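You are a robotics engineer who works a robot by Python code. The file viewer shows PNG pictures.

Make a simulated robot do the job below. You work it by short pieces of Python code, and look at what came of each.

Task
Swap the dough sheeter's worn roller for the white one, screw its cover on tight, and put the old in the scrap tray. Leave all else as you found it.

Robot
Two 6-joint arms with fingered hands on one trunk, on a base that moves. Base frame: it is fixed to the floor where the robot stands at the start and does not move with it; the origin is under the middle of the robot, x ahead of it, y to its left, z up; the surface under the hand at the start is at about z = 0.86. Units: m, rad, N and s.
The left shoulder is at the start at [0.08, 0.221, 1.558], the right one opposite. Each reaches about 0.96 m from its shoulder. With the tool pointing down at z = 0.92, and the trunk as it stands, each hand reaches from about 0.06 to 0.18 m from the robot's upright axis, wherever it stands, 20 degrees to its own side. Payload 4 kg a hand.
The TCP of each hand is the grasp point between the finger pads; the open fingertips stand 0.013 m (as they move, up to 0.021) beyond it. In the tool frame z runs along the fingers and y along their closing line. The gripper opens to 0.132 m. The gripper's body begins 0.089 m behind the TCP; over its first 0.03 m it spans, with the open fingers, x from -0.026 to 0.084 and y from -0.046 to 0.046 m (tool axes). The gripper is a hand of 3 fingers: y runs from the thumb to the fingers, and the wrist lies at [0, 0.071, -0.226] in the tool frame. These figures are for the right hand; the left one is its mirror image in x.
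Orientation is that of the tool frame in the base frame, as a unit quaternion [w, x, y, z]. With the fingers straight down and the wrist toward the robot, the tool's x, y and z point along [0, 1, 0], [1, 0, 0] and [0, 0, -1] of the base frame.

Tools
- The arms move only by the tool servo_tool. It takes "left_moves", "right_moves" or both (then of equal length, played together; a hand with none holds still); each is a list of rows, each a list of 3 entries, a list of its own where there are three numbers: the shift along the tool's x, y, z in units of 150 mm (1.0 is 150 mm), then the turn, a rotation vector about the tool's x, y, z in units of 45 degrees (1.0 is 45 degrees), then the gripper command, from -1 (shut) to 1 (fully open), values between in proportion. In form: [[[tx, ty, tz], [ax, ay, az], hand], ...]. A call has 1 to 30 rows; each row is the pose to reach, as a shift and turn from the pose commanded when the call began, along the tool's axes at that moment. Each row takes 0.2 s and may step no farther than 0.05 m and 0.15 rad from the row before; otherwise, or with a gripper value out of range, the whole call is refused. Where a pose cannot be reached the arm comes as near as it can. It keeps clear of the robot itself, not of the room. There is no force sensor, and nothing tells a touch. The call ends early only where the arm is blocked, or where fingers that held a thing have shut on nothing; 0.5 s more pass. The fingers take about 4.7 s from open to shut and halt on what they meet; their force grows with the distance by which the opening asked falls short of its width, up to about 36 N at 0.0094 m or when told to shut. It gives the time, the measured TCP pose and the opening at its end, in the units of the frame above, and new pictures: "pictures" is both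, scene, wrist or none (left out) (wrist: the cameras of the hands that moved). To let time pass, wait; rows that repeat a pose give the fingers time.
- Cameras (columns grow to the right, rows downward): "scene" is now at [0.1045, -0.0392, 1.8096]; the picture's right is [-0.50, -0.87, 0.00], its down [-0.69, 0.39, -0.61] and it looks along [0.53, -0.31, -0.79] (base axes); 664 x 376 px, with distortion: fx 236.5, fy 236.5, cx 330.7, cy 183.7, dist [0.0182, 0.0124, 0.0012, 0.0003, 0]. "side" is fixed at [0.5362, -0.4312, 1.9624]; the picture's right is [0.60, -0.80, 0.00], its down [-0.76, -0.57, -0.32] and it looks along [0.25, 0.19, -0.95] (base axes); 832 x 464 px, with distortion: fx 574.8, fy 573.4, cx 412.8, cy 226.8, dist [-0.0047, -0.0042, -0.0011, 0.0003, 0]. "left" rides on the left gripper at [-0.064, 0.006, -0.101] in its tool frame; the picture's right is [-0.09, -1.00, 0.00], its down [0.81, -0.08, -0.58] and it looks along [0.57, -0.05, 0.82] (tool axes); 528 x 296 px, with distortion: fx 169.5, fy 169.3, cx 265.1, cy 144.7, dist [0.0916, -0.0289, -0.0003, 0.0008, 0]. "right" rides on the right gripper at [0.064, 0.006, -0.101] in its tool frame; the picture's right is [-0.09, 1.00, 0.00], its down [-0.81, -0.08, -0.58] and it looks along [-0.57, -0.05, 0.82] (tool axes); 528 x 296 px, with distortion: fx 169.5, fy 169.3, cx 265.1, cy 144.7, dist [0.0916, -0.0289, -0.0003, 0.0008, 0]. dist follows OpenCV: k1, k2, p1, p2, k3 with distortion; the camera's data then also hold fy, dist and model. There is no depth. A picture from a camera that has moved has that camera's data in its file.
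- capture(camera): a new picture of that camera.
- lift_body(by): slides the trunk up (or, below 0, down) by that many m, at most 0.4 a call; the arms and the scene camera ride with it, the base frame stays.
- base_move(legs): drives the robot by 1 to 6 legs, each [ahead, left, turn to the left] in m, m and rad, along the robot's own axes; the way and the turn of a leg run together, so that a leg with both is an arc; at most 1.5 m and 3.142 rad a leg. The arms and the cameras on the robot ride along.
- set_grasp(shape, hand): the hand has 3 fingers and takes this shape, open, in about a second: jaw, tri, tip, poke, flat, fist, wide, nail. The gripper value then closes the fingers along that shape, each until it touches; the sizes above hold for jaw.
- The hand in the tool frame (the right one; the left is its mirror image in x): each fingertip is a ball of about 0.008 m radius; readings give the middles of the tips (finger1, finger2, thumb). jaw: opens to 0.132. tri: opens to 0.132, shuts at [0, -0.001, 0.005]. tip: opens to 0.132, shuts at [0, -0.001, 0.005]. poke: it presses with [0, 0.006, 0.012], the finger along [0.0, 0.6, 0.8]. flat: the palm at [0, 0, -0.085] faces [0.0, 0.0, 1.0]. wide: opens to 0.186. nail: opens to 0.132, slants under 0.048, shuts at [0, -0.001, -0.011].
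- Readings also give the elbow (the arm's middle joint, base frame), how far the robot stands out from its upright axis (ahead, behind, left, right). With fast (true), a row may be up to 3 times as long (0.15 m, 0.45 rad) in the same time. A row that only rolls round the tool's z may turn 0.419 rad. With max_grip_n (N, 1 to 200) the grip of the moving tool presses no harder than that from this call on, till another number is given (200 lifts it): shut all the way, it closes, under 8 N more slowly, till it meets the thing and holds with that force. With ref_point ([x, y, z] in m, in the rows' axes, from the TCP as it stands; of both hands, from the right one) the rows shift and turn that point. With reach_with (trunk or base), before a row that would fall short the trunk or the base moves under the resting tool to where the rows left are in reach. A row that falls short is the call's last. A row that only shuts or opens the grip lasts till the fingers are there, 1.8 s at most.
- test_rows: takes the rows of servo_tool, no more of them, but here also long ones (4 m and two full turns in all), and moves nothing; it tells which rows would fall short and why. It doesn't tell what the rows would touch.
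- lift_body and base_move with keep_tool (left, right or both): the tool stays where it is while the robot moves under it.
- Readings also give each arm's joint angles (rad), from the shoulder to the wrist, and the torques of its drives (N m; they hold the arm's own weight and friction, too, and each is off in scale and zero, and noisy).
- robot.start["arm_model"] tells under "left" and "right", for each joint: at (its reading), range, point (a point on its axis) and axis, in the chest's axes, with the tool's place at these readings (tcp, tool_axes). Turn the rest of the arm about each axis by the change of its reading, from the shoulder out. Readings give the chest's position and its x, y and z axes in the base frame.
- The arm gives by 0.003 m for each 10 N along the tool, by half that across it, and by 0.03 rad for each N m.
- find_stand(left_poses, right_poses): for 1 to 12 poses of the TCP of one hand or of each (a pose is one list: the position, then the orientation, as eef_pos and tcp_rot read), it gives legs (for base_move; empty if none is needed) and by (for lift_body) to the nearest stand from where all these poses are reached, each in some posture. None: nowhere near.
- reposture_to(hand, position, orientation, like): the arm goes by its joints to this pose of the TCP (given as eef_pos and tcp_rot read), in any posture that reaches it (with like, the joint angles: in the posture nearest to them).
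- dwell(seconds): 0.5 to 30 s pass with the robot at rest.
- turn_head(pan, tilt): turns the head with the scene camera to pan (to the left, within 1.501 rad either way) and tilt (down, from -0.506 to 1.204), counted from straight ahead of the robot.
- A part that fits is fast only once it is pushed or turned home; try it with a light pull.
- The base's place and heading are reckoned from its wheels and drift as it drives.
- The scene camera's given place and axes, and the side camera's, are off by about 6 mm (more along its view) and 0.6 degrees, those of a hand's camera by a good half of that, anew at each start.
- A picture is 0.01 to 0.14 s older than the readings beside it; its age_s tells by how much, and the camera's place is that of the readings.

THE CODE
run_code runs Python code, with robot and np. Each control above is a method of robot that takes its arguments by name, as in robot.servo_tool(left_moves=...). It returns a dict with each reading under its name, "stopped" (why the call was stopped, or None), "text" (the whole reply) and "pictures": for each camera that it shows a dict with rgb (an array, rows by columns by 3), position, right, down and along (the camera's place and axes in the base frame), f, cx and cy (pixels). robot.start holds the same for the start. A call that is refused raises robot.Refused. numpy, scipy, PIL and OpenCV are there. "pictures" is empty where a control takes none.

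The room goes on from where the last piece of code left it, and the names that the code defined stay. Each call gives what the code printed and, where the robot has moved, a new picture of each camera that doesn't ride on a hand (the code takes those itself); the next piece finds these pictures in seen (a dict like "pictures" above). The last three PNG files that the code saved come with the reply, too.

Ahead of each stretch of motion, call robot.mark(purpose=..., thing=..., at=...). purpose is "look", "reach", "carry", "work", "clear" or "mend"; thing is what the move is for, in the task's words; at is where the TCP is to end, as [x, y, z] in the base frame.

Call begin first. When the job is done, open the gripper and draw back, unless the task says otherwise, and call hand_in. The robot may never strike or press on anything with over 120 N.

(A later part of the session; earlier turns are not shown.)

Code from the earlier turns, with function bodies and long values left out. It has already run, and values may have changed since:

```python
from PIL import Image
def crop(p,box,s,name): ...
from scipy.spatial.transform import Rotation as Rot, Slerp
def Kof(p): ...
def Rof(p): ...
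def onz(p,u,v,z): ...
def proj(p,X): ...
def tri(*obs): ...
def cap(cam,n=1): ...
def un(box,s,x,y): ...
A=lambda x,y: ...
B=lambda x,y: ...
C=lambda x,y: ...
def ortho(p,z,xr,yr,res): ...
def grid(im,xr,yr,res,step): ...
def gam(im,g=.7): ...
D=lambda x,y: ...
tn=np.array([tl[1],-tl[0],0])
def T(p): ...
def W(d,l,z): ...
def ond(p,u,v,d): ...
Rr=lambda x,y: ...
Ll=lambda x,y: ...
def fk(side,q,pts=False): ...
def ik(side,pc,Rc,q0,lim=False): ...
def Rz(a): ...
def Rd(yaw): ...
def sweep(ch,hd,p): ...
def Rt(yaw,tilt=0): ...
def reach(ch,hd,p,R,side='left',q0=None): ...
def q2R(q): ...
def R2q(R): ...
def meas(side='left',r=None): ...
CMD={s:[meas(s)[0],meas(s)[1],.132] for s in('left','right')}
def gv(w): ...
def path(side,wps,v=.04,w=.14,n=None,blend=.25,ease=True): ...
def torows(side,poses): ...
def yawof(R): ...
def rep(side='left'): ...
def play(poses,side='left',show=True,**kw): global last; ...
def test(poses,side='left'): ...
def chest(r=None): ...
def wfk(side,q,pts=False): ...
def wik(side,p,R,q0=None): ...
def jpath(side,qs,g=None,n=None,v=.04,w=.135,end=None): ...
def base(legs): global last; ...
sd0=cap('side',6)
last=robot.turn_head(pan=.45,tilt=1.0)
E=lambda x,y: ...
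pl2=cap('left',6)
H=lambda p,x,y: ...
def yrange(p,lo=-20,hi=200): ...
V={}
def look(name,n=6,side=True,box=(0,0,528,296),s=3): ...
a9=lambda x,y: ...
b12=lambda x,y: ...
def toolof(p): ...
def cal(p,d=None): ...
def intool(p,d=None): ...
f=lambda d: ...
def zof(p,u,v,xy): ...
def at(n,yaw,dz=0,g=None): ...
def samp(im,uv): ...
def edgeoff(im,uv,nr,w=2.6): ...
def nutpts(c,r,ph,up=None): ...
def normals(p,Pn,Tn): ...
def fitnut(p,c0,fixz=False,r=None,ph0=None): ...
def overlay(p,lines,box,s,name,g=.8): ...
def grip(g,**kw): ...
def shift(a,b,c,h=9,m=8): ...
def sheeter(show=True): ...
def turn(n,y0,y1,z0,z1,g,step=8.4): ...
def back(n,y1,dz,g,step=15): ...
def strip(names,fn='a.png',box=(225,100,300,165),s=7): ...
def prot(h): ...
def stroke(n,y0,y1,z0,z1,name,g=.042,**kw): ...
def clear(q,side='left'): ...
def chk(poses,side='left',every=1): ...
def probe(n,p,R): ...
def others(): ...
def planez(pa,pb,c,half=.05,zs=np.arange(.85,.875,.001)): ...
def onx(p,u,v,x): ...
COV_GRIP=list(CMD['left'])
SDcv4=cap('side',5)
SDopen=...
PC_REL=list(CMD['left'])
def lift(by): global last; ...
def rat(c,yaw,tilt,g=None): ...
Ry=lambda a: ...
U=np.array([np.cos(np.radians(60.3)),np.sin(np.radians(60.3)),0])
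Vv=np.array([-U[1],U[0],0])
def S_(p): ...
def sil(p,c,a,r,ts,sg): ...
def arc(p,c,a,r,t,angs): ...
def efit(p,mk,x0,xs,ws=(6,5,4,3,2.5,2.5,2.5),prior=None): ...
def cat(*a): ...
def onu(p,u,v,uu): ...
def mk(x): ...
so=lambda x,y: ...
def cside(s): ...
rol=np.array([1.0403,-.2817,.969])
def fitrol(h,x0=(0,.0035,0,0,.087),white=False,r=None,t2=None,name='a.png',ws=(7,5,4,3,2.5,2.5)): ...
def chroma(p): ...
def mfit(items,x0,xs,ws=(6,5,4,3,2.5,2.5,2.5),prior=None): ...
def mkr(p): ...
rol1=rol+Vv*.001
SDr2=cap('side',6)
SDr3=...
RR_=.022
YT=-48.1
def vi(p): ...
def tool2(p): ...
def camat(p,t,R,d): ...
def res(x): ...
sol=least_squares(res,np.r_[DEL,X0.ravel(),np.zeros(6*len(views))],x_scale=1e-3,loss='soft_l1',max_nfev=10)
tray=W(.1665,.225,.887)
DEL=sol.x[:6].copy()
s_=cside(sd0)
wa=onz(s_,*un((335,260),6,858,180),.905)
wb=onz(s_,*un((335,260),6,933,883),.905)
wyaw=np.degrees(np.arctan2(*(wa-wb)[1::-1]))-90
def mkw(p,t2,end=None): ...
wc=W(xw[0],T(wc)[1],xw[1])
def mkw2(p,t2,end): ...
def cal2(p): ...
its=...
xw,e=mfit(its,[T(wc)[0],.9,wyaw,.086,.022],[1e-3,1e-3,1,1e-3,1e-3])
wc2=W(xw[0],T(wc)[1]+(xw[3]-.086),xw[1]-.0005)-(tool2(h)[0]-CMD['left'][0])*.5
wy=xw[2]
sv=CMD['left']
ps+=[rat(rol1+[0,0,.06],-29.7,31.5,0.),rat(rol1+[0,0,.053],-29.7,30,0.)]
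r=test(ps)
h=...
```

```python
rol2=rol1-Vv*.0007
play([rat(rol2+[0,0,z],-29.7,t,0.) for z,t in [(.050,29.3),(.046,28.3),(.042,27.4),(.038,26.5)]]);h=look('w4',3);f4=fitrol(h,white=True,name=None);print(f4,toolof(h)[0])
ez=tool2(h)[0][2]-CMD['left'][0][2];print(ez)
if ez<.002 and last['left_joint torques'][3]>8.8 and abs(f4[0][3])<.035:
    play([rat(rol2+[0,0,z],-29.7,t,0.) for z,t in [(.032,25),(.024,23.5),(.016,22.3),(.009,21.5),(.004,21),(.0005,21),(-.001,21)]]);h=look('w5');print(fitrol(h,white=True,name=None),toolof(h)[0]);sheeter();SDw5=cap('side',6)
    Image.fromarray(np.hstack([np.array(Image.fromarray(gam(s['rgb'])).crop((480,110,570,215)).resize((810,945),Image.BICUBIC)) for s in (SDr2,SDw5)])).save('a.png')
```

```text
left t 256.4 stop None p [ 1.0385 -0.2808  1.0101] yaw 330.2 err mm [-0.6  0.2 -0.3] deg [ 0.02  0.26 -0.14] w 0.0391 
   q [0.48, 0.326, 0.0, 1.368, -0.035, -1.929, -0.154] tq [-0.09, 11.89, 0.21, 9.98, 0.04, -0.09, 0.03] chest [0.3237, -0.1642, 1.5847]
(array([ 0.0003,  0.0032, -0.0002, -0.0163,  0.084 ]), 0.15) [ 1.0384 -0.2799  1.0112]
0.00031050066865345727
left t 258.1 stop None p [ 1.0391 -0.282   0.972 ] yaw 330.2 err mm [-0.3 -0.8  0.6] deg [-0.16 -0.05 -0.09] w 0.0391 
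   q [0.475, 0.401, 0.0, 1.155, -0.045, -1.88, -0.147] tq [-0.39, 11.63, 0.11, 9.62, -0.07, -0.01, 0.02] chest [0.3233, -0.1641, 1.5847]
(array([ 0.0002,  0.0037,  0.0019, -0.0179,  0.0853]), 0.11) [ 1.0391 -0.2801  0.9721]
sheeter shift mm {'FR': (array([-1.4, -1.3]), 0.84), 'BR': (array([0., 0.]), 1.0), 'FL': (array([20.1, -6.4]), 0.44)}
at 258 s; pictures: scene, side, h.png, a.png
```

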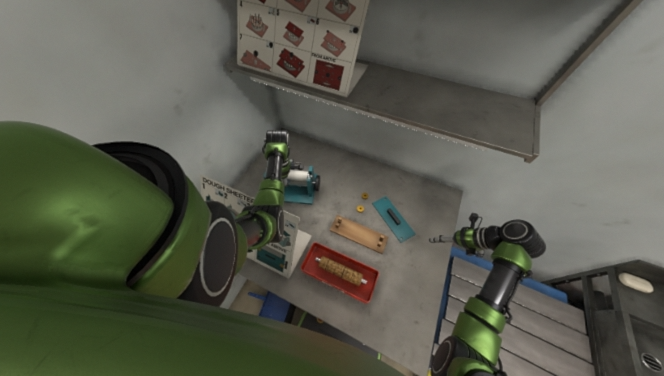

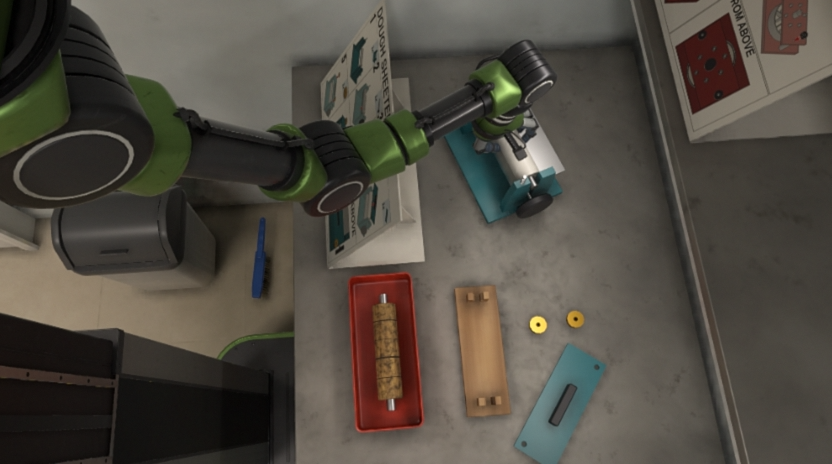

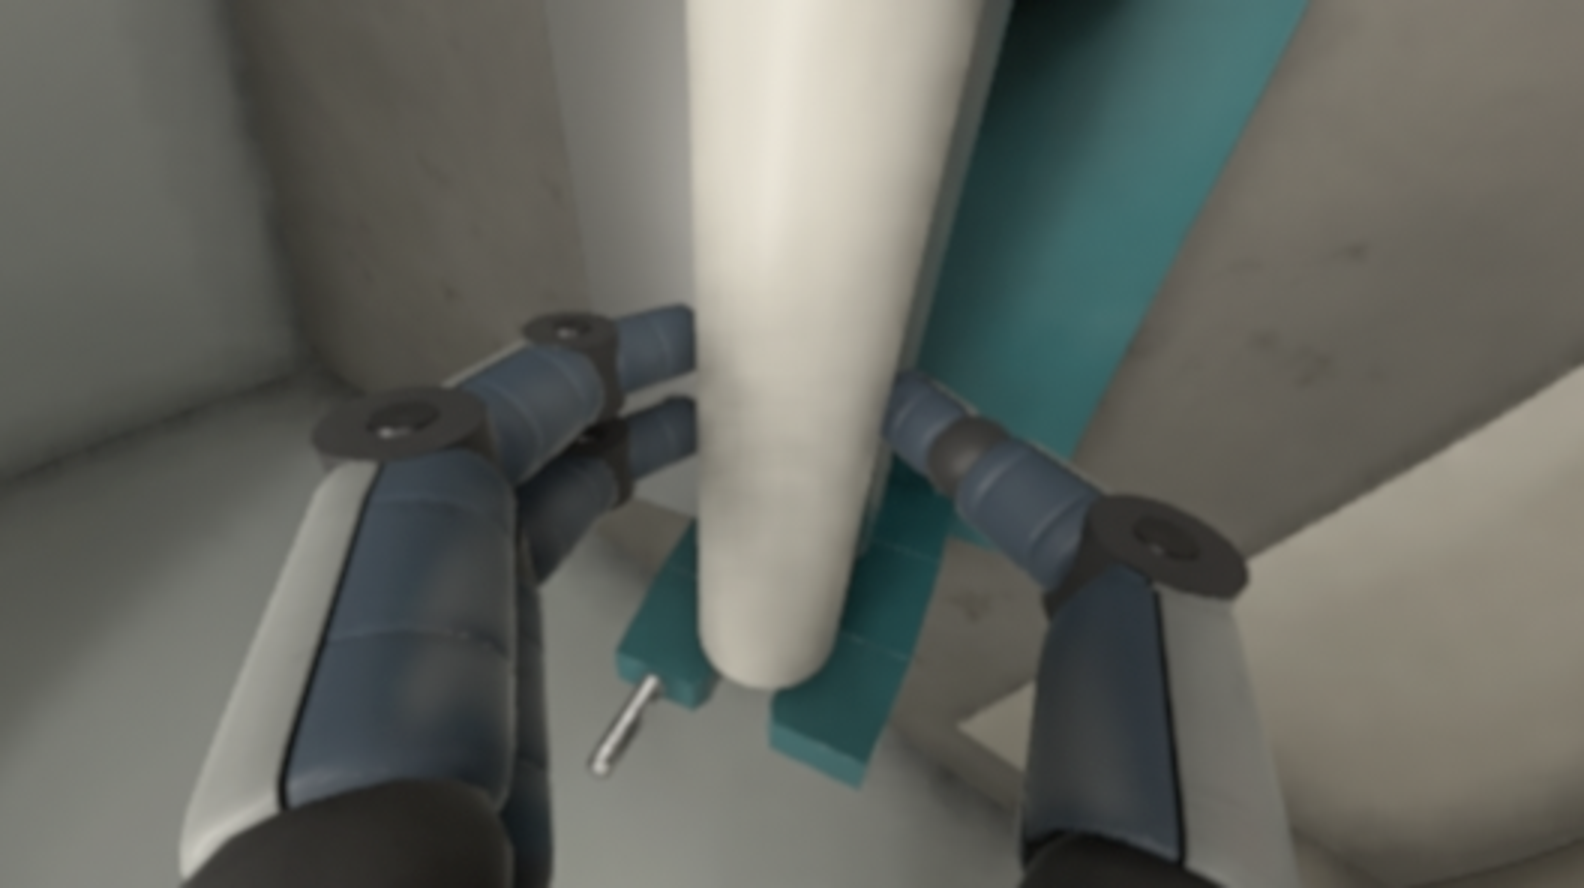

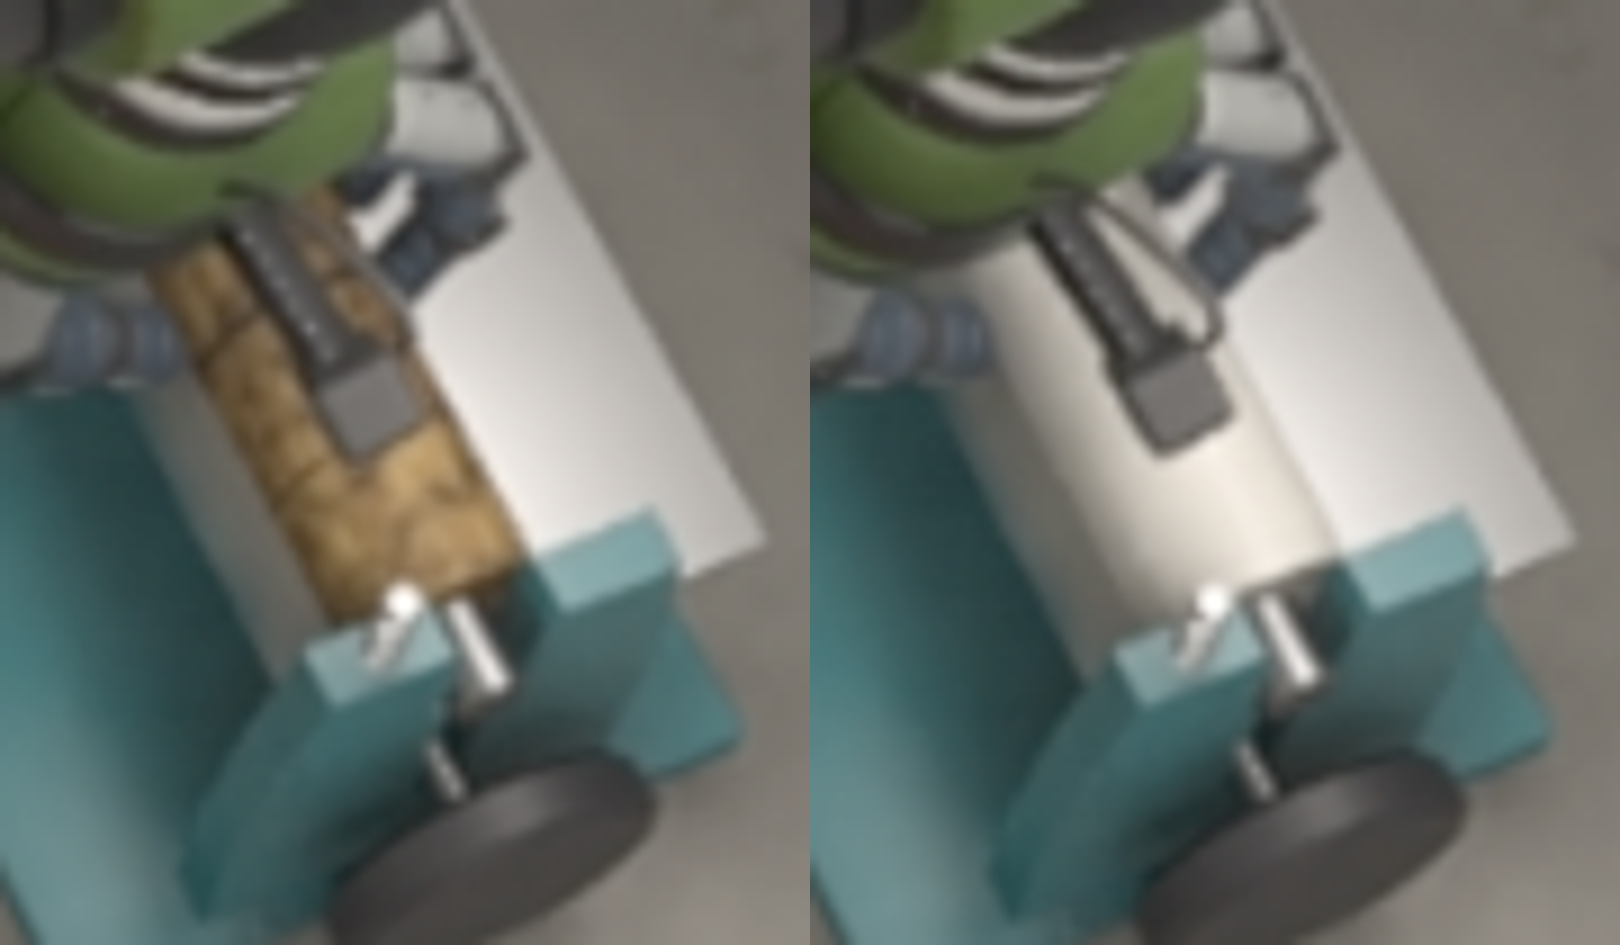

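```python
play([rat(rol2+[0,0,-.003],-29.7,21,0.)])
robot.mark(purpose='clear',thing='white roller',at=list(map(float,rol2+[0,0,.055])))
play([rat(rol2+[0,0,-.003],-29.7,21,.056)]);h=look('w6');print(fitrol(h,white=True,name=None),fitrol(V['r1'],name=None),tool2(h)[0],tool2(V['r1'])[0])
pc=PC_REL[0]
ps=[rat(rol+[0,0,z],-29.7,t,.058) for z,t in [(.004,22),(.018,24.5)]]
sv=CMD['left'];CMD['left']=list(ps[-1])
ps+=path('left',[rat(rol+[0,0,.06],-29.7,33,.058),rat(W(.425,.53,1.077),-22,39.5,.056),(W(.44,.36,1.05),Ry(24)@Rd(15),.05),(W(.475,.13,.965),Ry(4)@Rd(75),.04),(pc+[0,0,.032],Rd(95),.036)],v=.035,w=.135,blend=.5);CMD['left']=sv
chk(ps,every=4);r=test(ps)
if 'every row' in r['text']:
    robot.mark(purpose='reach',thing='cover',at=list(map(float,pc)))
    play(ps);h=look('cw0');SDw=cap('side',8);sheeter()
    Image.fromarray(np.hstack([np.array(Image.fromarray(gam(s['rgb'])).crop((455,70,575,225)).resize((780,1008),Image.BICUBIC)) for s in (SDopen,SDw)])).save('a.png')
```

```text
left t 258.8 stop None p [ 1.0394 -0.2819  0.972 ] yaw 330.2 err mm [ 0.  -0.7  2.6] deg [-0.16 -0.05 -0.09] w 0.0393 
   q [0.475, 0.401, 0.0, 1.152, -0.045, -1.874, -0.147] tq [-0.43, 10.79, 0.23, 7.24, 0.01, 0.11, 0.02] chest [0.321, -0.1655, 1.5851]
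left t 259.9 stop None p [ 1.0393 -0.2813  0.969 ] yaw 330.2 err mm [-0.1 -0.1 -0.4] deg [-0.16 -0.05 -0.09] w 0.0557 
   q [0.475, 0.401, 0.0, 1.145, -0.045, -1.869, -0.147] tq [-0.34, 10.65, 0.06, 8.33, -0.06, -0.2, 0.03] chest [0.3212, -0.1655, 1.5841]
(array([ 0.0005,  0.0011,  0.0004, -0.0184,  0.085 ]), 0.13) (array([-0.0016,  0.0032, -0.0011, -0.0319,  0.0825]), 0.21) [ 1.0394 -0.2812  0.9693] [ 1.0399 -0.282   0.9724]
0 tcp [0.432 0.593 0.976] q [ 0.47  0.4   1.15 -0.05 -1.87 -0.14] mg 0.14 clr [0.036 0.099 0.224] 
4 tcp [0.427 0.559 1.057] q [ 0.42  0.19  1.66 -0.   -1.91 -0.01] mg 0.09 clr [0.053 0.108 0.281] 
8 tcp [0.431 0.45  1.066] q [ 0.26  0.16  1.74  0.3  -1.97  0.56] mg 0.04 clr [0.056 0.101 0.352] 
12 tcp [0.443 0.34  1.042] q [ 0.12  0.16  1.65  0.64 -1.75  1.1 ] mg 0.26 clr [0.042 0.097 0.411] 
16 tcp [0.46  0.231 1.003] q [-0.12  0.21  1.47  0.62 -1.32  1.7 ] mg 0.69 clr [0.06  0.101 0.459] 
20 tcp [0.475 0.13  0.959] q [-0.33  0.34  1.15  0.47 -0.9   2.32] mg 0.68 clr [0.101 0.121 0.498] 
23 tcp [0.48  0.105 0.913] q [-0.4   0.45  0.85  0.25 -0.64  2.76] mg 0.24 clr [0.122 0.161 0.524] 
min clear card,shelf,wall [0.036 0.095 0.224]
every row is in reach
left fingertips at the last pose, as now bent (base frame): [[0.714, -0.603, 0.909], [0.69, -0.605, 0.909], [0.708, -0.677, 0.91]]
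left t 265.3 stop None p [ 0.7038 -0.6399  0.9145] yaw 94.7 err mm [-1.5  0.1  1.8] deg [-0.11 -0.   -0.3 ] w 0.0358 
   q [-0.403, 0.429, 0.0, 0.901, 0.244, -0.654, 2.77] tq [-0.26, 11.43, 0.19, 9.04, 0.15, 0.34, -0.01] chest [0.3206, -0.166, 1.5842]
sheeter shift mm {'FR': (array([-1.7, -1.8]), 0.79), 'BR': (array([0., 0.]), 1.0), 'FL': (array([0.6, 1.7]), 0.95)}
at 265 s; pictures: scene, side, h.png, a.png
```

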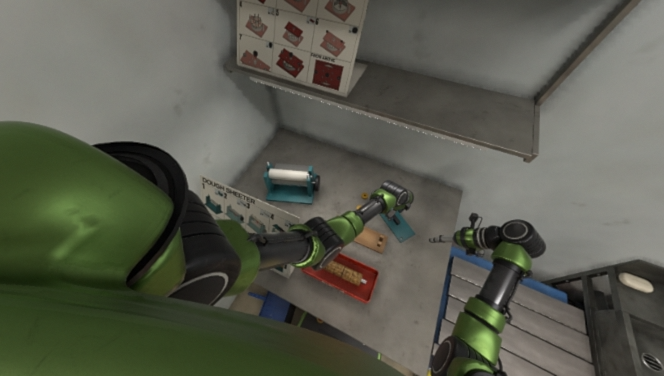

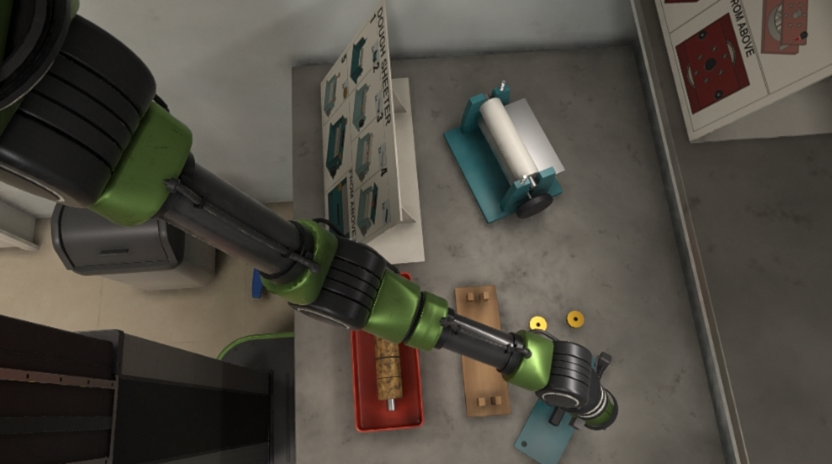

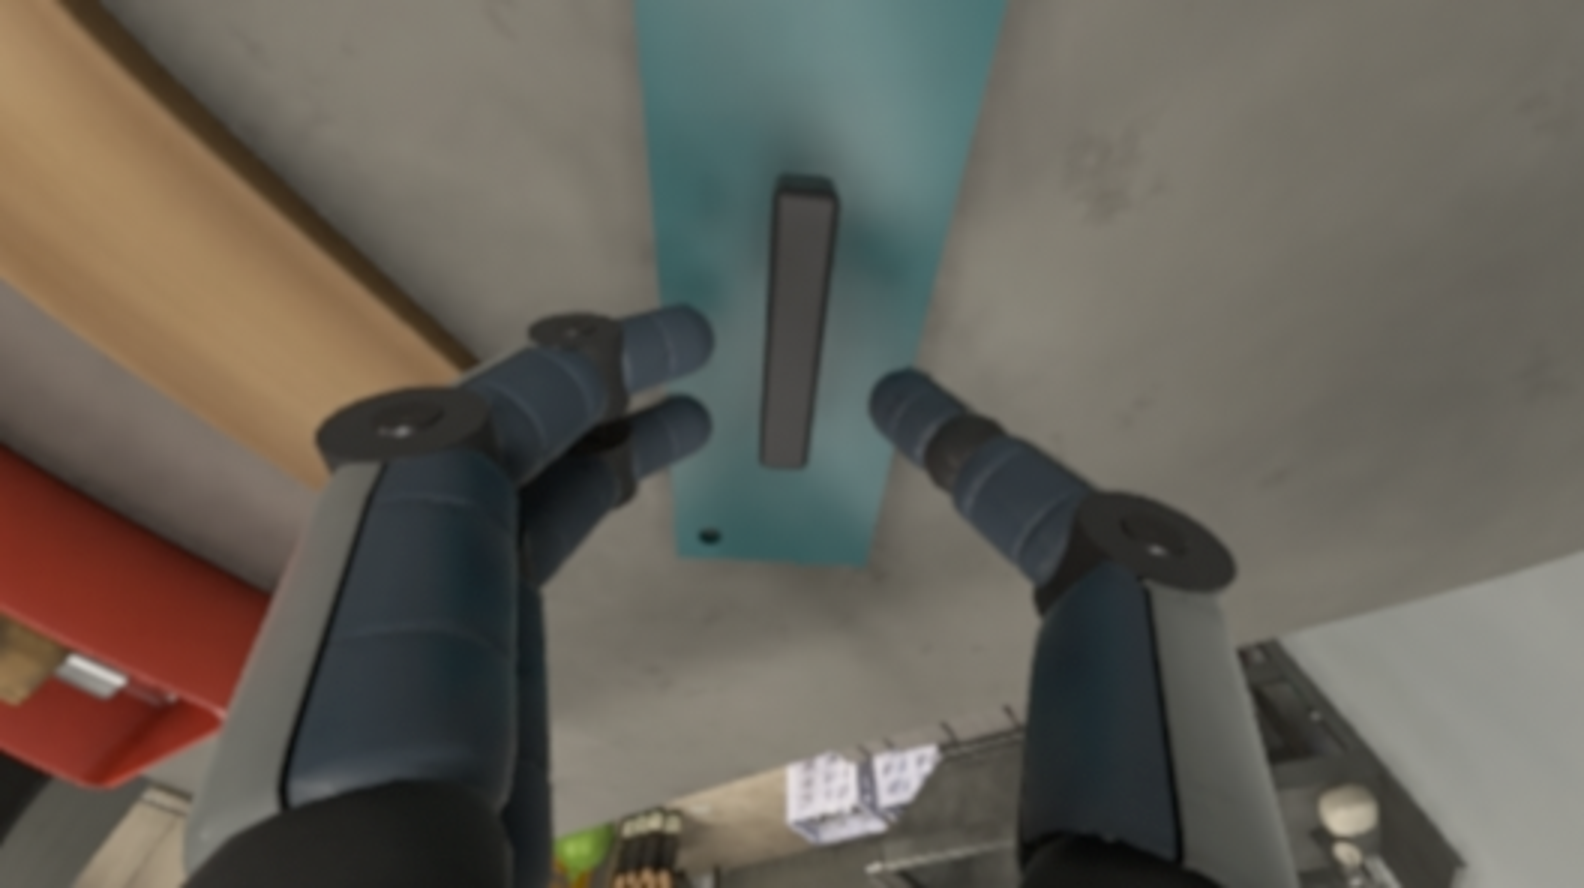

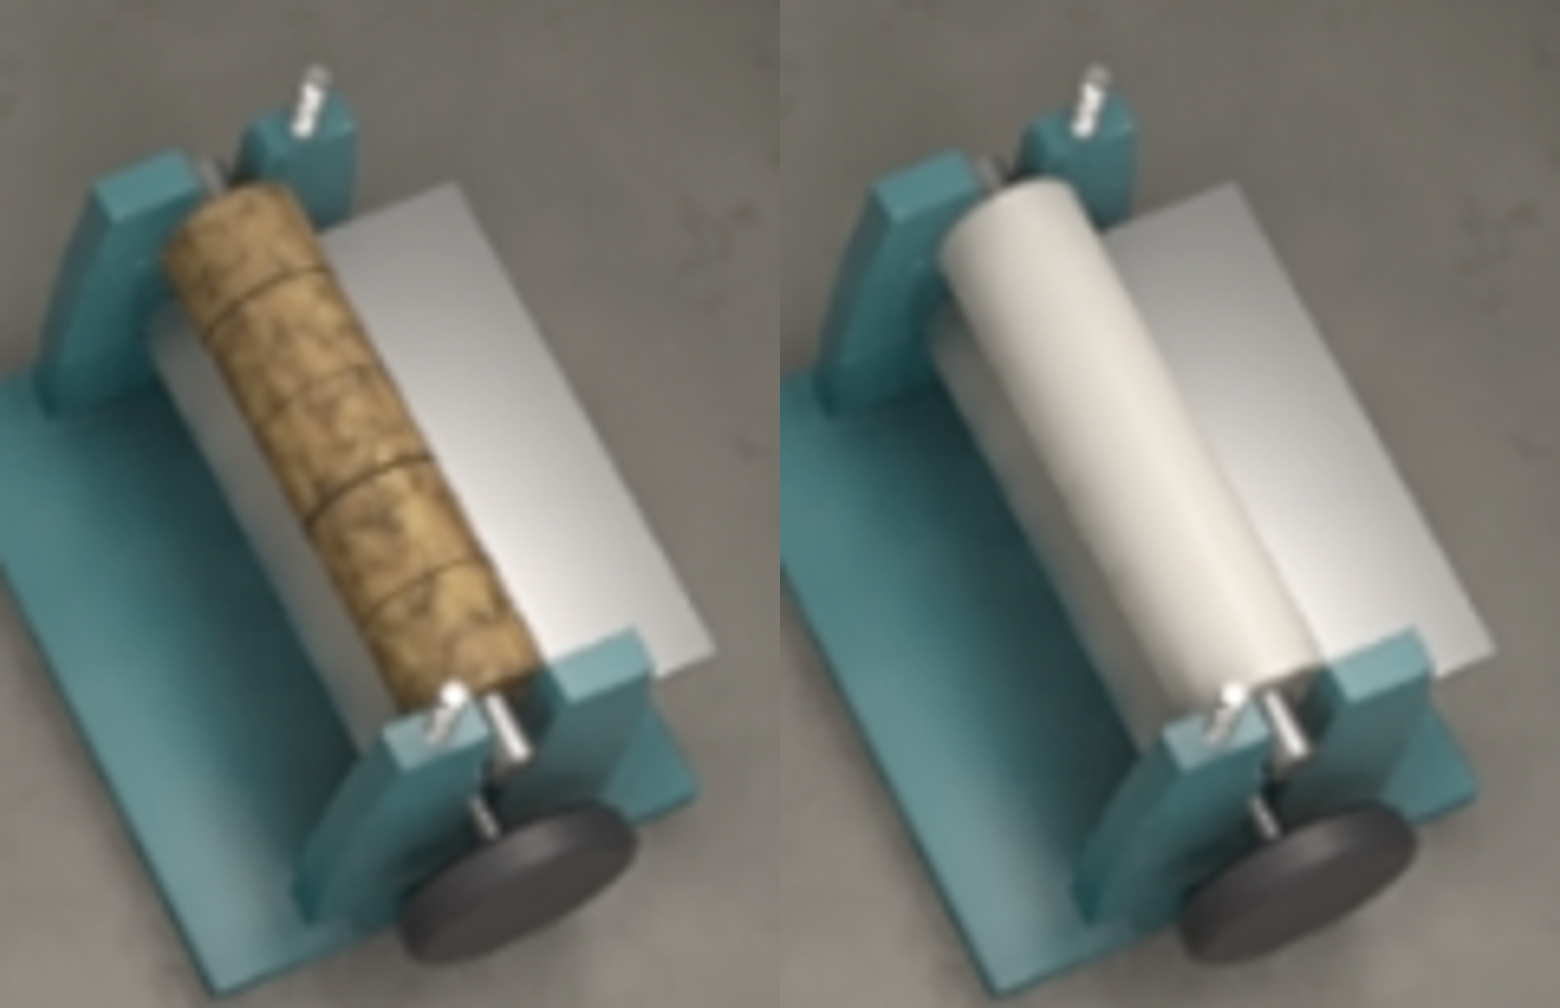

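```python
def seg(a,b,n): a,b=np.array(a,float),np.array(b,float);return np.linspace(a,b,n),np.tile((b-a)/np.linalg.norm(b-a)*.01,(n,1))
CM=cat(seg((-.068,.04,0),(-.022,.04,0),10),seg((.052,.04,0),(.102,.04,0),8),seg((-.068,-.04,0),(-.005,-.04,0),10),seg((.052,-.04,0),(.102,-.04,0),8),seg((.108,-.035,0),(.108,-.003,0),10),seg((.108,.012,0),(.108,.019,0),3),seg((.108,.03,0),(.108,.035,0),3),
       seg((.04,-.005,-.0215),(.04,.005,-.0215),5),seg((-.04,-.005,0),(-.04,.005,0),5))
def covpose(x): return x[:3],Rot.from_rotvec(np.radians(x[3:])).as_matrix()
def fitcov(h,x0=(0,0,.015,0,0,0),name=None):
    p=intool(h)
    def mk(x): t,R=covpose(x);return CM[0]@R.T+t,CM[1]@R.T
    x,e=efit(p,mk,x0,[1e-3]*3+[1]*3,ws=(5,4,3,2.5,2.5,2.5))
    t,R=covpose(x)
    if name: overlay(p,[[q] for q in mk(x)[0]]+[[t+R@np.array([.095,.0255,0])]],(170,0,380,230),5,name)
    return x,e
for k in ('cv1','cv2','cv3','cv4','cv5','cv7','cv8'):
    x,e=fitcov(V[k]);print(k,np.round(x[:3]*1e3,2),np.round(x[3:],2),e)
x,e=fitcov(h,(0,0,.047,0,0,0));print('now',np.round(x[:3]*1e3,2),np.round(x[3:],2),e)
ps=path('left',[(pc,Rd(95),.03)],v=.012)+[(pc,Rd(95),0.)]
play(ps,max_grip_n=25);h=look('cw1',4);x,e=fitcov(h);print('grip',np.round(x[:3]*1e3,2),np.round(x[3:],2),e)
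robot.mark(purpose='carry',thing='cover',at=list(map(float,COV_GRIP[0])))
play([(pc+[0,0,z],Rd(95),0.) for z in (.004,.014,.028)]);h=look('cw2');x,e=fitcov(h,name='a.png');print('up',np.round(x[:3]*1e3,2),np.round(x[3:],2),e,last['left_fingertips'])
```

```text
cv1 [ 1.11 -0.17 15.38] [-0.12  0.23 -0.67] 0.21
cv2 [ 0.97  0.16 14.14] [-0.12  0.08 -0.65] 0.26
cv3 [ 0.73  0.37 13.36] [ 1.83 -0.01 -0.9 ] 0.22
cv4 [ 0.51 -0.84 12.68] [ 2.19 -0.59  0.03] 0.36
cv5 [ 1.16 -0.4  14.65] [ 2.21  0.44 -0.46] 0.24
cv7 [ 1.1  -0.46 14.66] [ 1.68  0.15 -0.28] 0.23
cv8 [ 0.99 -0.5  14.63] [ 0.1   0.46 -0.34] 0.14
now [-0.06  0.16 47.01] [-0.36  0.13 -0.44] 0.12
left t 268.6 stop None p [ 0.7039 -0.6407  0.8806] yaw 94.8 err mm [-1.4 -0.7 -0.1] deg [ 0.11  0.12 -0.19] w 0.0124 
   q [-0.401, 0.499, 0.0, 0.684, 0.302, -0.517, 2.698] tq [0.17, 12.53, 0.34, 9.05, 0.12, 0.29, -0.05] chest [0.3207, -0.1665, 1.5842]
grip [-0.42  0.29 13.25] [ 1.21  0.17 -0.38] 0.21
left t 269.8 stop None p [ 0.7041 -0.6406  0.9105] yaw 94.8 err mm [-1.2 -0.6  1.8] deg [-0.    0.11 -0.19] w 0.0124 
   q [-0.401, 0.436, 0.0, 0.878, 0.25, -0.642, 2.761] tq [-0.46, 12.9, 0.23, 9.6, 0.11, 0.33, 0.02] chest [0.3209, -0.1665, 1.5842]
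up [-0.41  0.13 13.37] [ 2.08  0.34 -0.22] 0.23 [[-0.0119, 0.0135, 0.0046], [0.0121, 0.0131, 0.0051], [0.0003, -0.0131, 0.0029]]
at 270 s; pictures: scene, side, h.png, a.png
```

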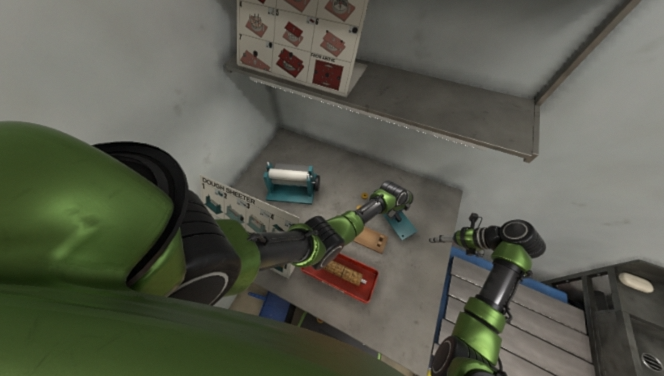

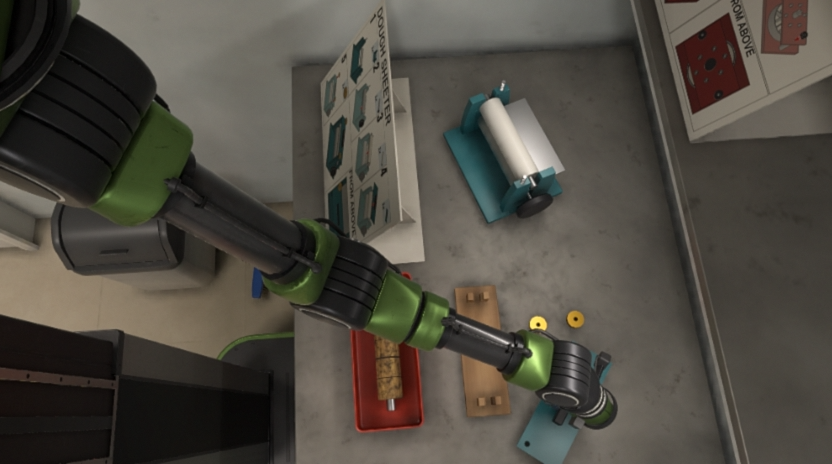

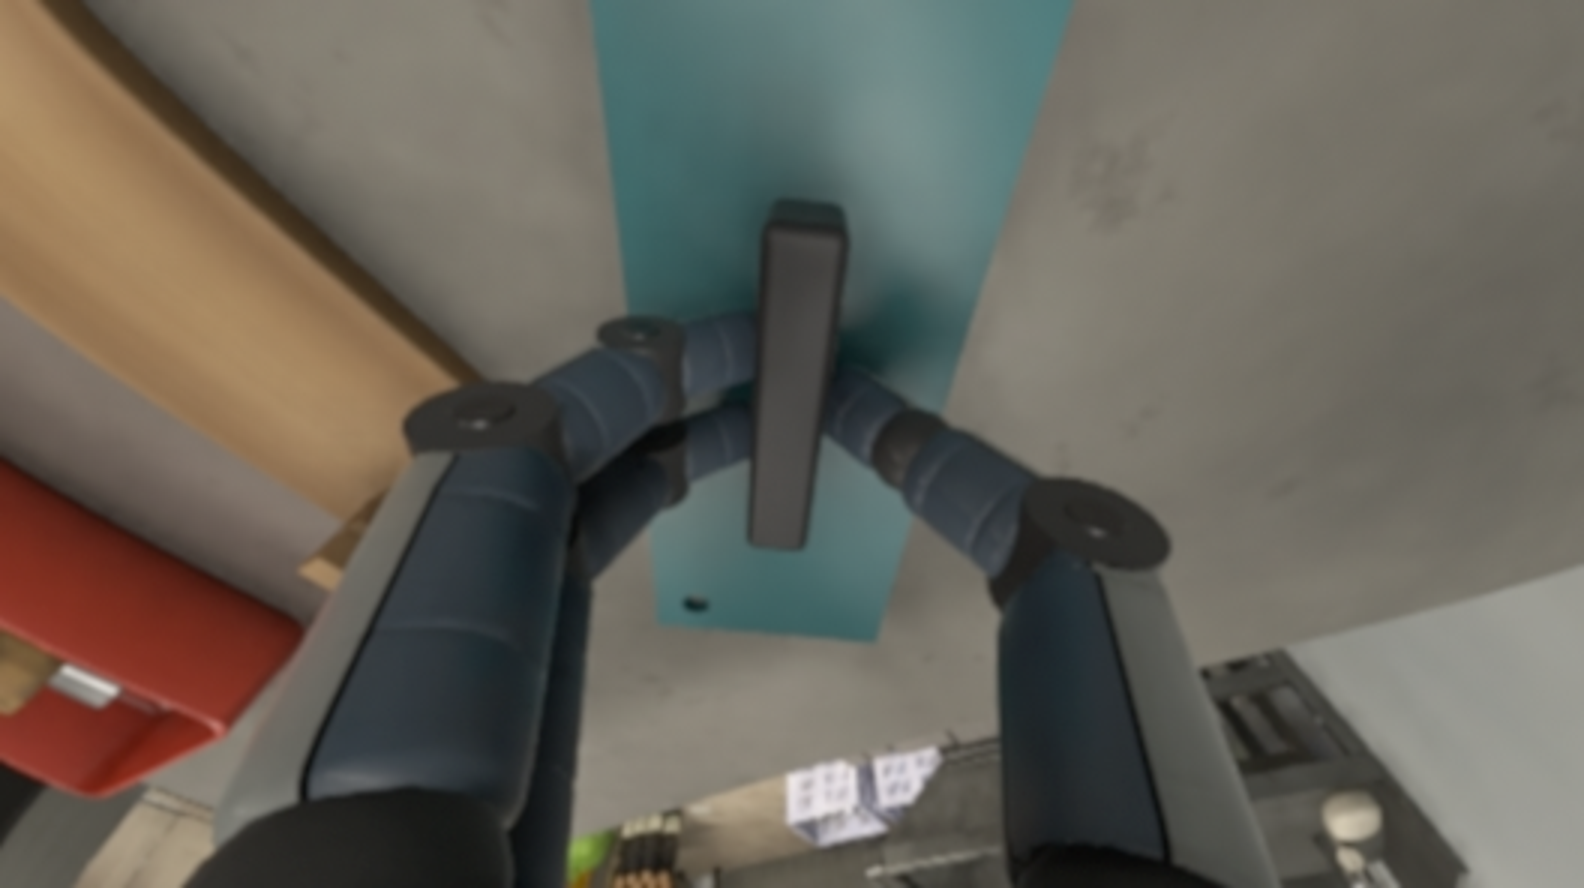

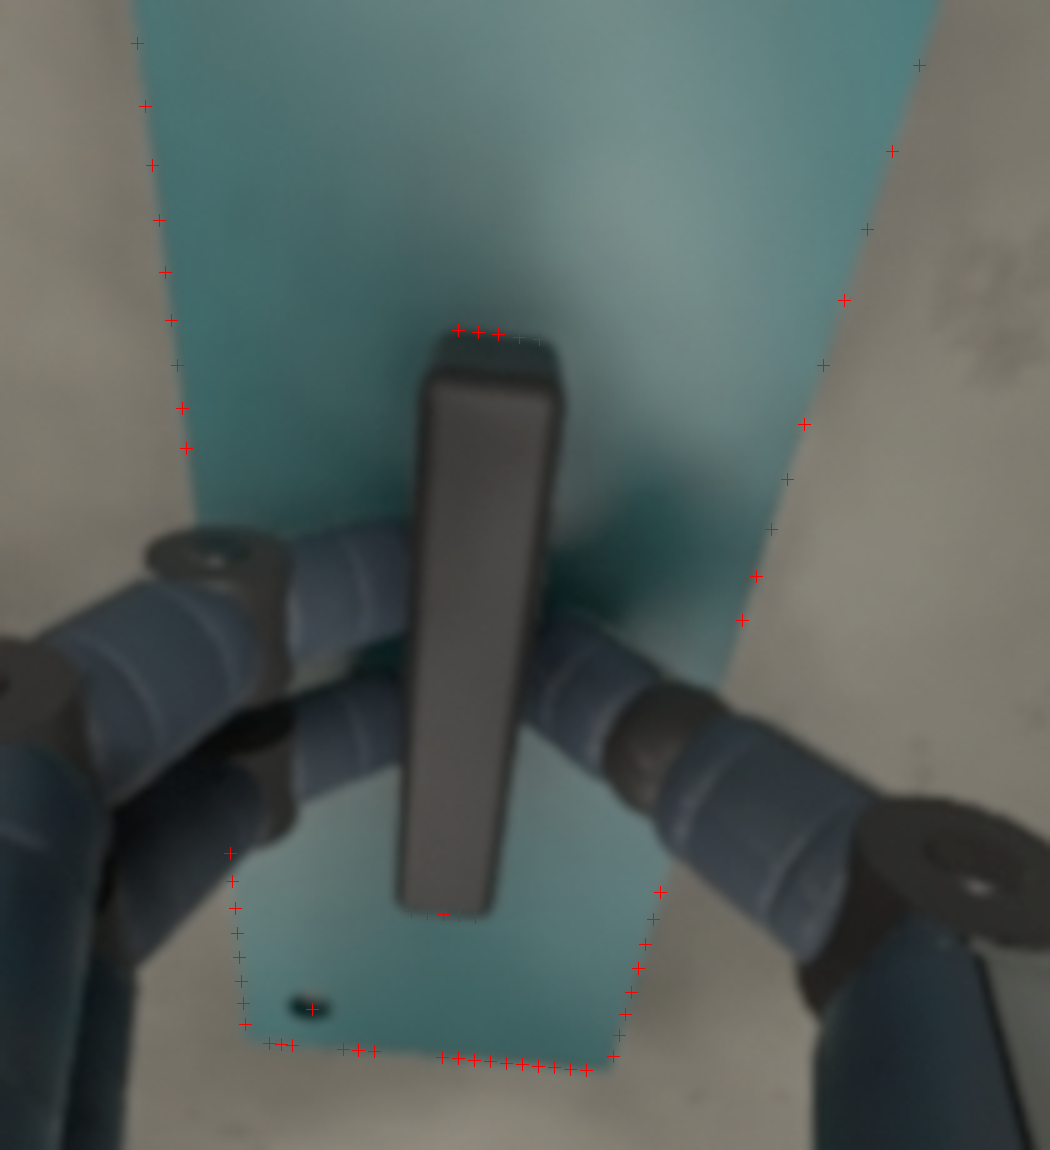

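```python
def Tm(p,R): M=np.eye(4);M[:3,:3]=R;M[:3,3]=p;return M
xr_,_=fitcov(V['cv1']);xn_,_=fitcov(V['cw2'])
Tcov=Tm(*COV_GRIP[:2])@Tm(*covpose(xr_));Tn=Tcov@np.linalg.inv(Tm(*covpose(xn_)));pn_,Rn_=Tn[:3,3],Tn[:3,:3];print(pn_,yawof(Rn_)%360,Tcov[:3,3])
ps=path('left',[(pc+[0,0,.09],Rd(95)),(W(.455,.31,1.075),Rd(114)),(pn_+[0,0,.056]-U*.004,Rz(-1.2)@Rn_)],v=.03,w=.1,blend=.5)
ps+=[(pn_+[0,0,z],Rz(a)@Rn_,0.) for z,a in ((.048,-.5),(.039,0),(.033,0))]
chk(ps,every=5);r=test(ps)
if 'every row' in r['text']:
    play(ps);h=look('cw3');x,e=fitcov(h);print('now',np.round(x[:3]*1e3,2),np.round(x[3:],2),e);SDcw3=cap('side',6)
    for k,xx in (('cv1',xr_),('cv3',fitcov(V['cv3'])[0]),('cv4',fitcov(V['cv5'])[0]),('cw3',xn_)):
        M=Tm(*tool2(V[k]))@Tm(*covpose(xx));print(k,np.round(S_(M[:3,3])*1e3,1),np.round(S_((M@[.095,.0257,0,1])[:3])*1e3,1),np.round(S_((M@[-.095,-.0257,0,1])[:3])*1e3,1))
    Image.fromarray(np.hstack([np.array(Image.fromarray(gam(s['rgb'])).crop((475,95,575,200)).resize((800,840),Image.BICUBIC)) for s in (SDcv4,SDcw3)])).save('a.png')
    print([shift(SDcv4,SDcw3,c,4,4) for c in [(526,174),(562,167),(525,138)]])
```

```text
[ 1.0402 -0.2834  1.0155] 150.444974954398 [ 1.0399 -0.2827  1.0021]
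0 tcp [0.48  0.106 0.923] q [-0.4   0.43  0.91  0.24 -0.68  2.78] mg 0.23 clr [0.121 0.153 0.522] 
5 tcp [0.47  0.19  1.014] q [-0.26  0.26  1.44  0.17 -1.02  2.87] mg 0.13 clr [0.092 0.088 0.481] 
10 tcp [0.455 0.318 1.071] q [-0.02  0.18  1.72  0.17 -1.22  2.89] mg 0.11 clr [0.066 0.08  0.447] 
15 tcp [0.445 0.46  1.073] q [ 0.25  0.19  1.71  0.15 -1.24  2.92] mg 0.08 clr [0.056 0.085 0.325] 
20 tcp [0.436 0.588 1.071] q [ 0.48  0.29  1.57  0.1  -1.21  2.98] mg 0.02 clr [0.059 0.083 0.201] 
21 tcp [0.434 0.592 1.063] q [ 0.48  0.29  1.55  0.1  -1.19  2.98] mg 0.02 clr [0.057 0.085 0.197] 
22 tcp [0.434 0.592 1.054] q [ 0.48  0.28  1.53  0.09 -1.17  2.99] mg 0.01 clr [0.054 0.087 0.197] 
23 tcp [0.434 0.592 1.048] q [ 0.48  0.28  1.52  0.09 -1.15  2.99] mg 0.01 clr [0.051 0.089 0.197] 
min clear card,shelf,wall [0.051 0.08  0.197]
every row is in reach
left fingertips at the last pose, as now bent (base frame): [[1.034, -0.266, 1.044], [1.023, -0.287, 1.044], [1.051, -0.29, 1.045]]
left t 275.6 stop None p [ 1.0392 -0.2835  1.0498] yaw 150.3 err mm [-1.  -0.1  1.3] deg [ 0.18  0.13 -0.19] w 0.012 
   q [0.483, 0.272, 0.0, 1.545, 0.096, -1.164, 2.983] tq [-0.8, 10.68, 0.09, 10.78, -0.07, 0.43, 0.07] chest [0.3218, -0.1649, 1.584]
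now [-0.42 -0.   13.5 ] [ 2.3   0.43 -0.37] 0.2
cv1 [  -0.3    1.  1003. ] [ -95.3   26.7 1003.6] [  94.7  -24.8 1002.4]
cv3 [   0.5   -0.2 1016.9] [ -94.7   24.9 1016.3] [  95.6  -25.2 1017.4]
cv4 [  -0.9   -0.5 1035.7] [ -95.8   25.7 1035.7] [  94.   -26.6 1035.7]
cw3 [  -1.3    0.3 1036.3] [ -96.4   25.8 1036.6] [  93.8  -25.1 1035.9]
[(array([ 0.375, -0.625]), 0.9815317392349243), (array([ 0.  , -0.25]), 0.9701089262962341), (array([ 0.375, -0.625]), 0.9889975190162659)]
at 276 s; pictures: scene, side, h.png, a.png
```

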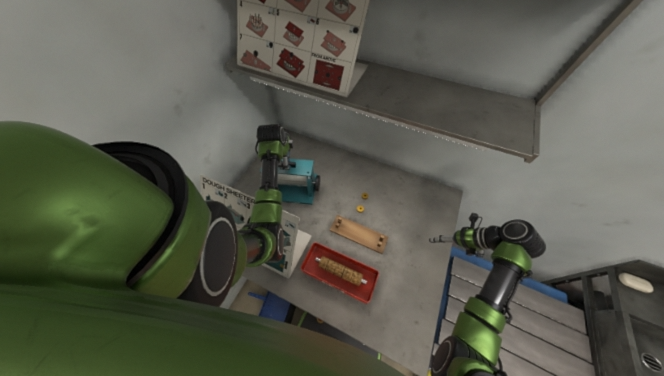

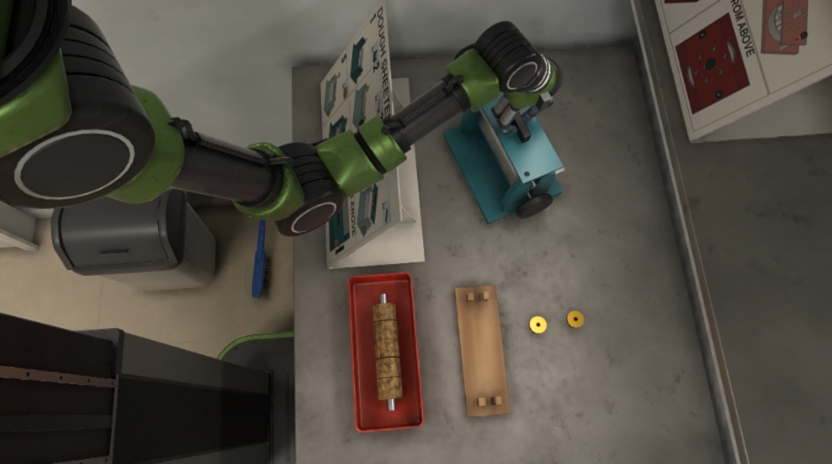

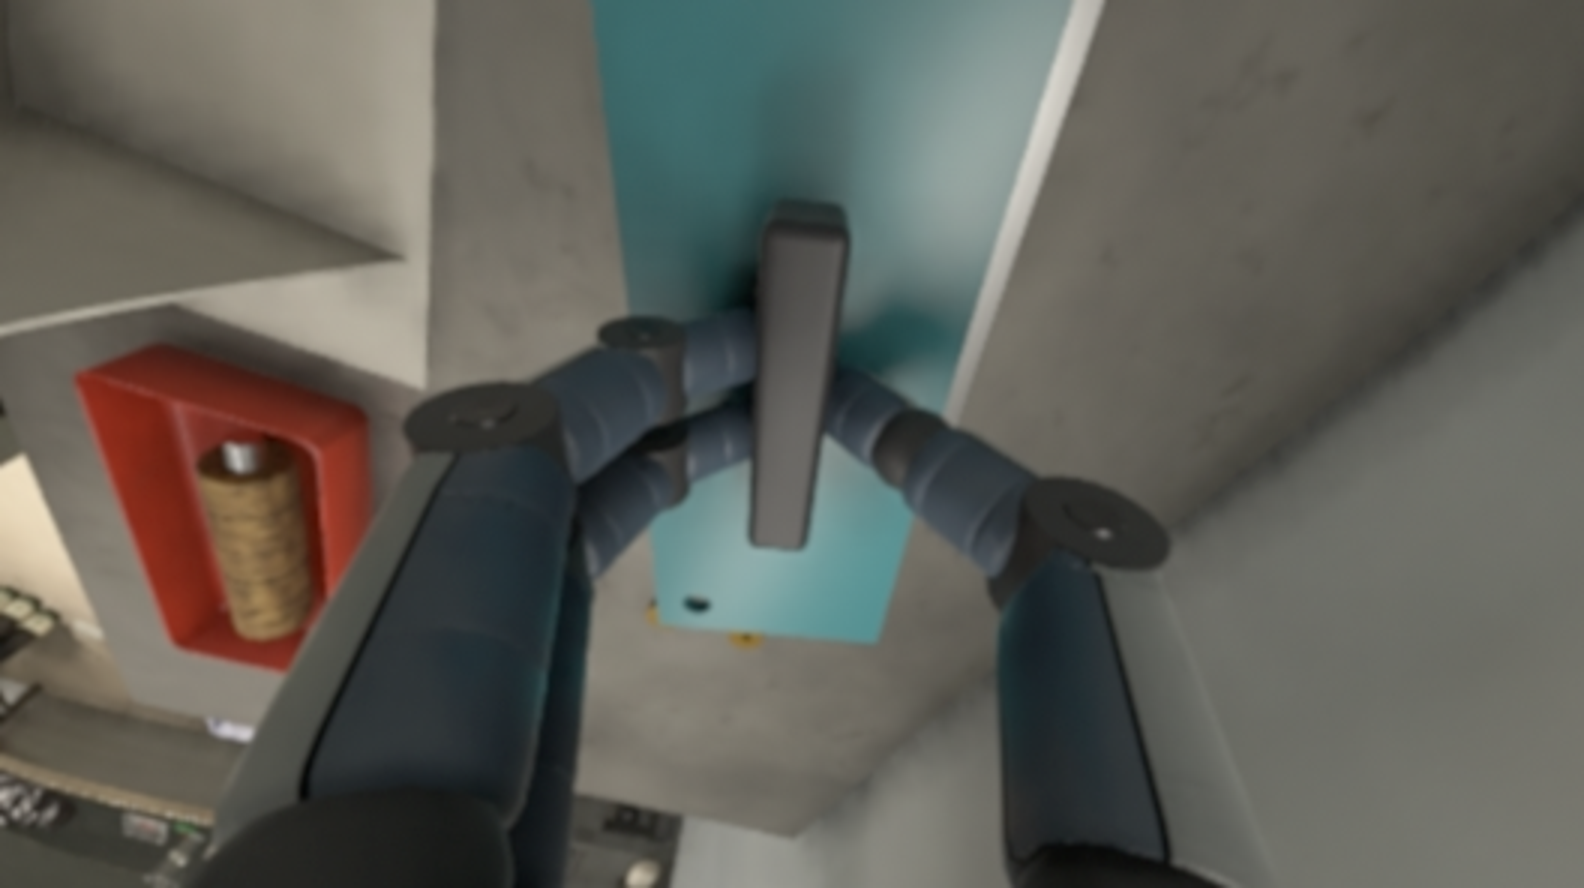

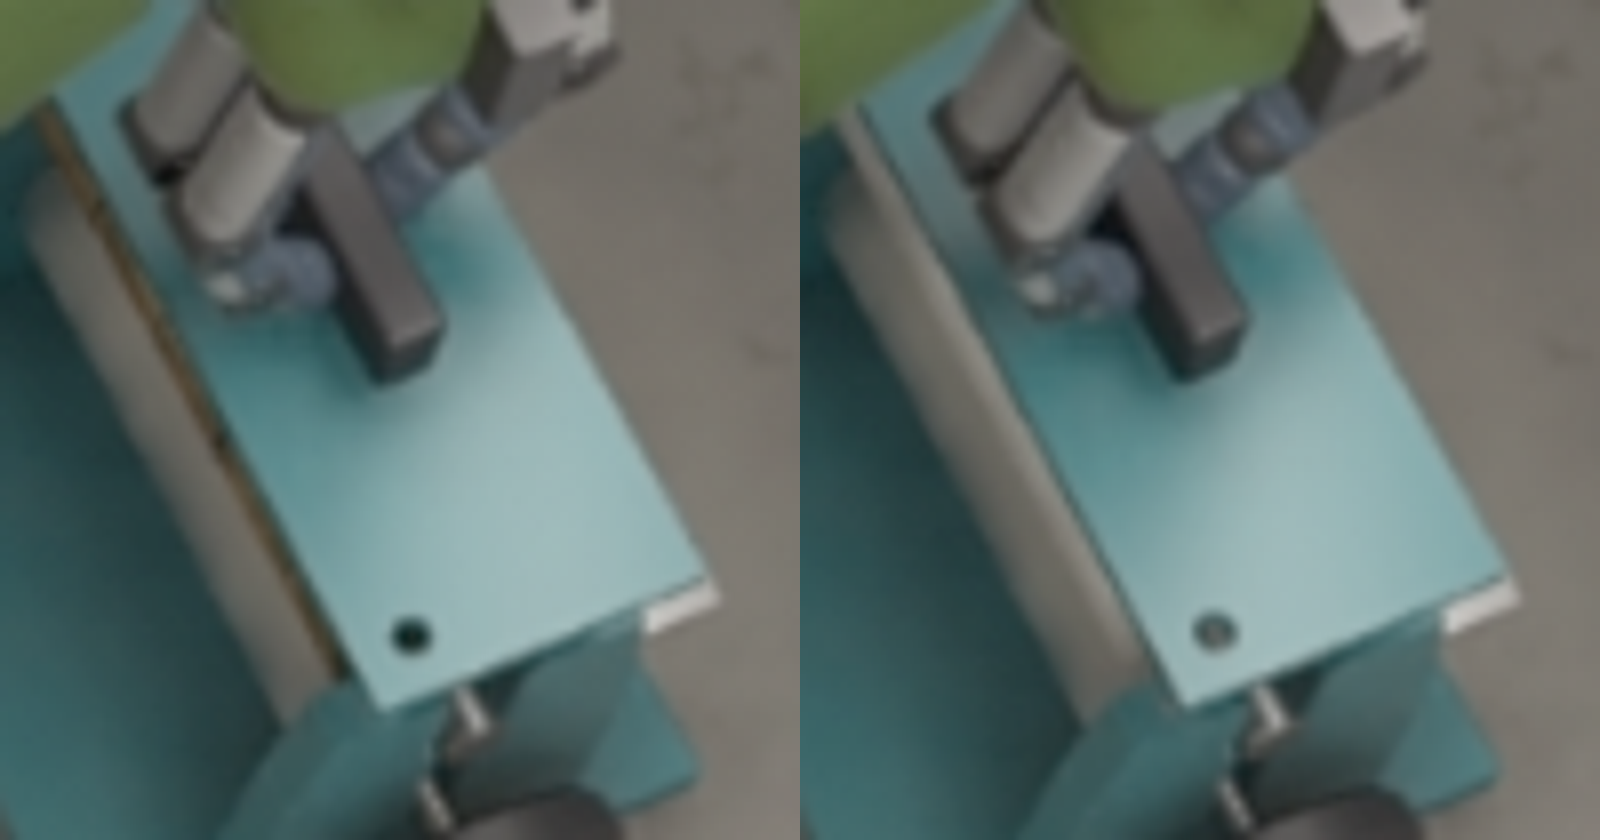

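```python
s_=cside(SDcw3);dd=S_(onz(s_,526.56,173.56,1.036))-S_(onz(s_,*so(628,785),1.0228));print(dd)
pn2=pn_+U*.0004
play([(pn2+[0,0,z],Rn_,0.) for z in (.030,.027,.0245,.022,.020)]);h=look('cw4');x,e=fitcov(h);print('now',np.round(x[:3]*1e3,2),np.round(x[3:],2),e,tool2(h)[0]-CMD['left'][0])
ez=tool2(h)[0][2]-CMD['left'][0][2]
if ez<.002 and abs(x[4]-.4)<.9 and last['left_joint torques'][3]>9:
    play([(pn2+[0,0,z],Rn_,0.) for z in (.016,.011,.006,.002,0,-.0015)]);h=look('cw5');x,e=fitcov(h);print('now',np.round(x[:3]*1e3,2),np.round(x[3:],2),e,tool2(h)[0]-CMD['left'][0])
s=cap('side',4);q=dict(s);q['rgb']=gam(q['rgb']);crop(q,(455,70,585,225),6,'a.png')
```

```text
[-0.0003 -0.0016  0.0132]
left t 276.9 stop None p [ 1.0403 -0.284   1.0357] yaw 150.2 err mm [-0.1 -0.9  0.2] deg [ 0.18  0.13 -0.29] w 0.012 
   q [0.483, 0.269, 0.0, 1.511, 0.098, -1.127, 2.979] tq [-0.47, 10.86, 0.07, 10.28, 0.06, 0.49, 0.0] chest [0.3218, -0.1649, 1.584]
now [-0.44  0.02 13.46] [ 2.25  0.44 -0.35] 0.2 [-0.0004 -0.0006 -0.0001]
left t 278.3 stop None p [ 1.0395 -0.2838  1.0172] yaw 150.2 err mm [-0.9 -0.7  3.2] deg [ 0.14 -0.03 -0.29] w 0.0119 
   q [0.482, 0.264, 0.0, 1.457, 0.101, -1.066, 2.972] tq [-0.49, 8.91, 0.02, 9.17, 0.07, 0.18, 0.03] chest [0.3214, -0.1648, 1.5841]
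now [-0.66  0.24 12.62] [ 1.94  0.23 -0.34] 0.19 [-0.0005 -0.0009  0.0025]
at 278 s; pictures: scene, side, h.png, a.png
```

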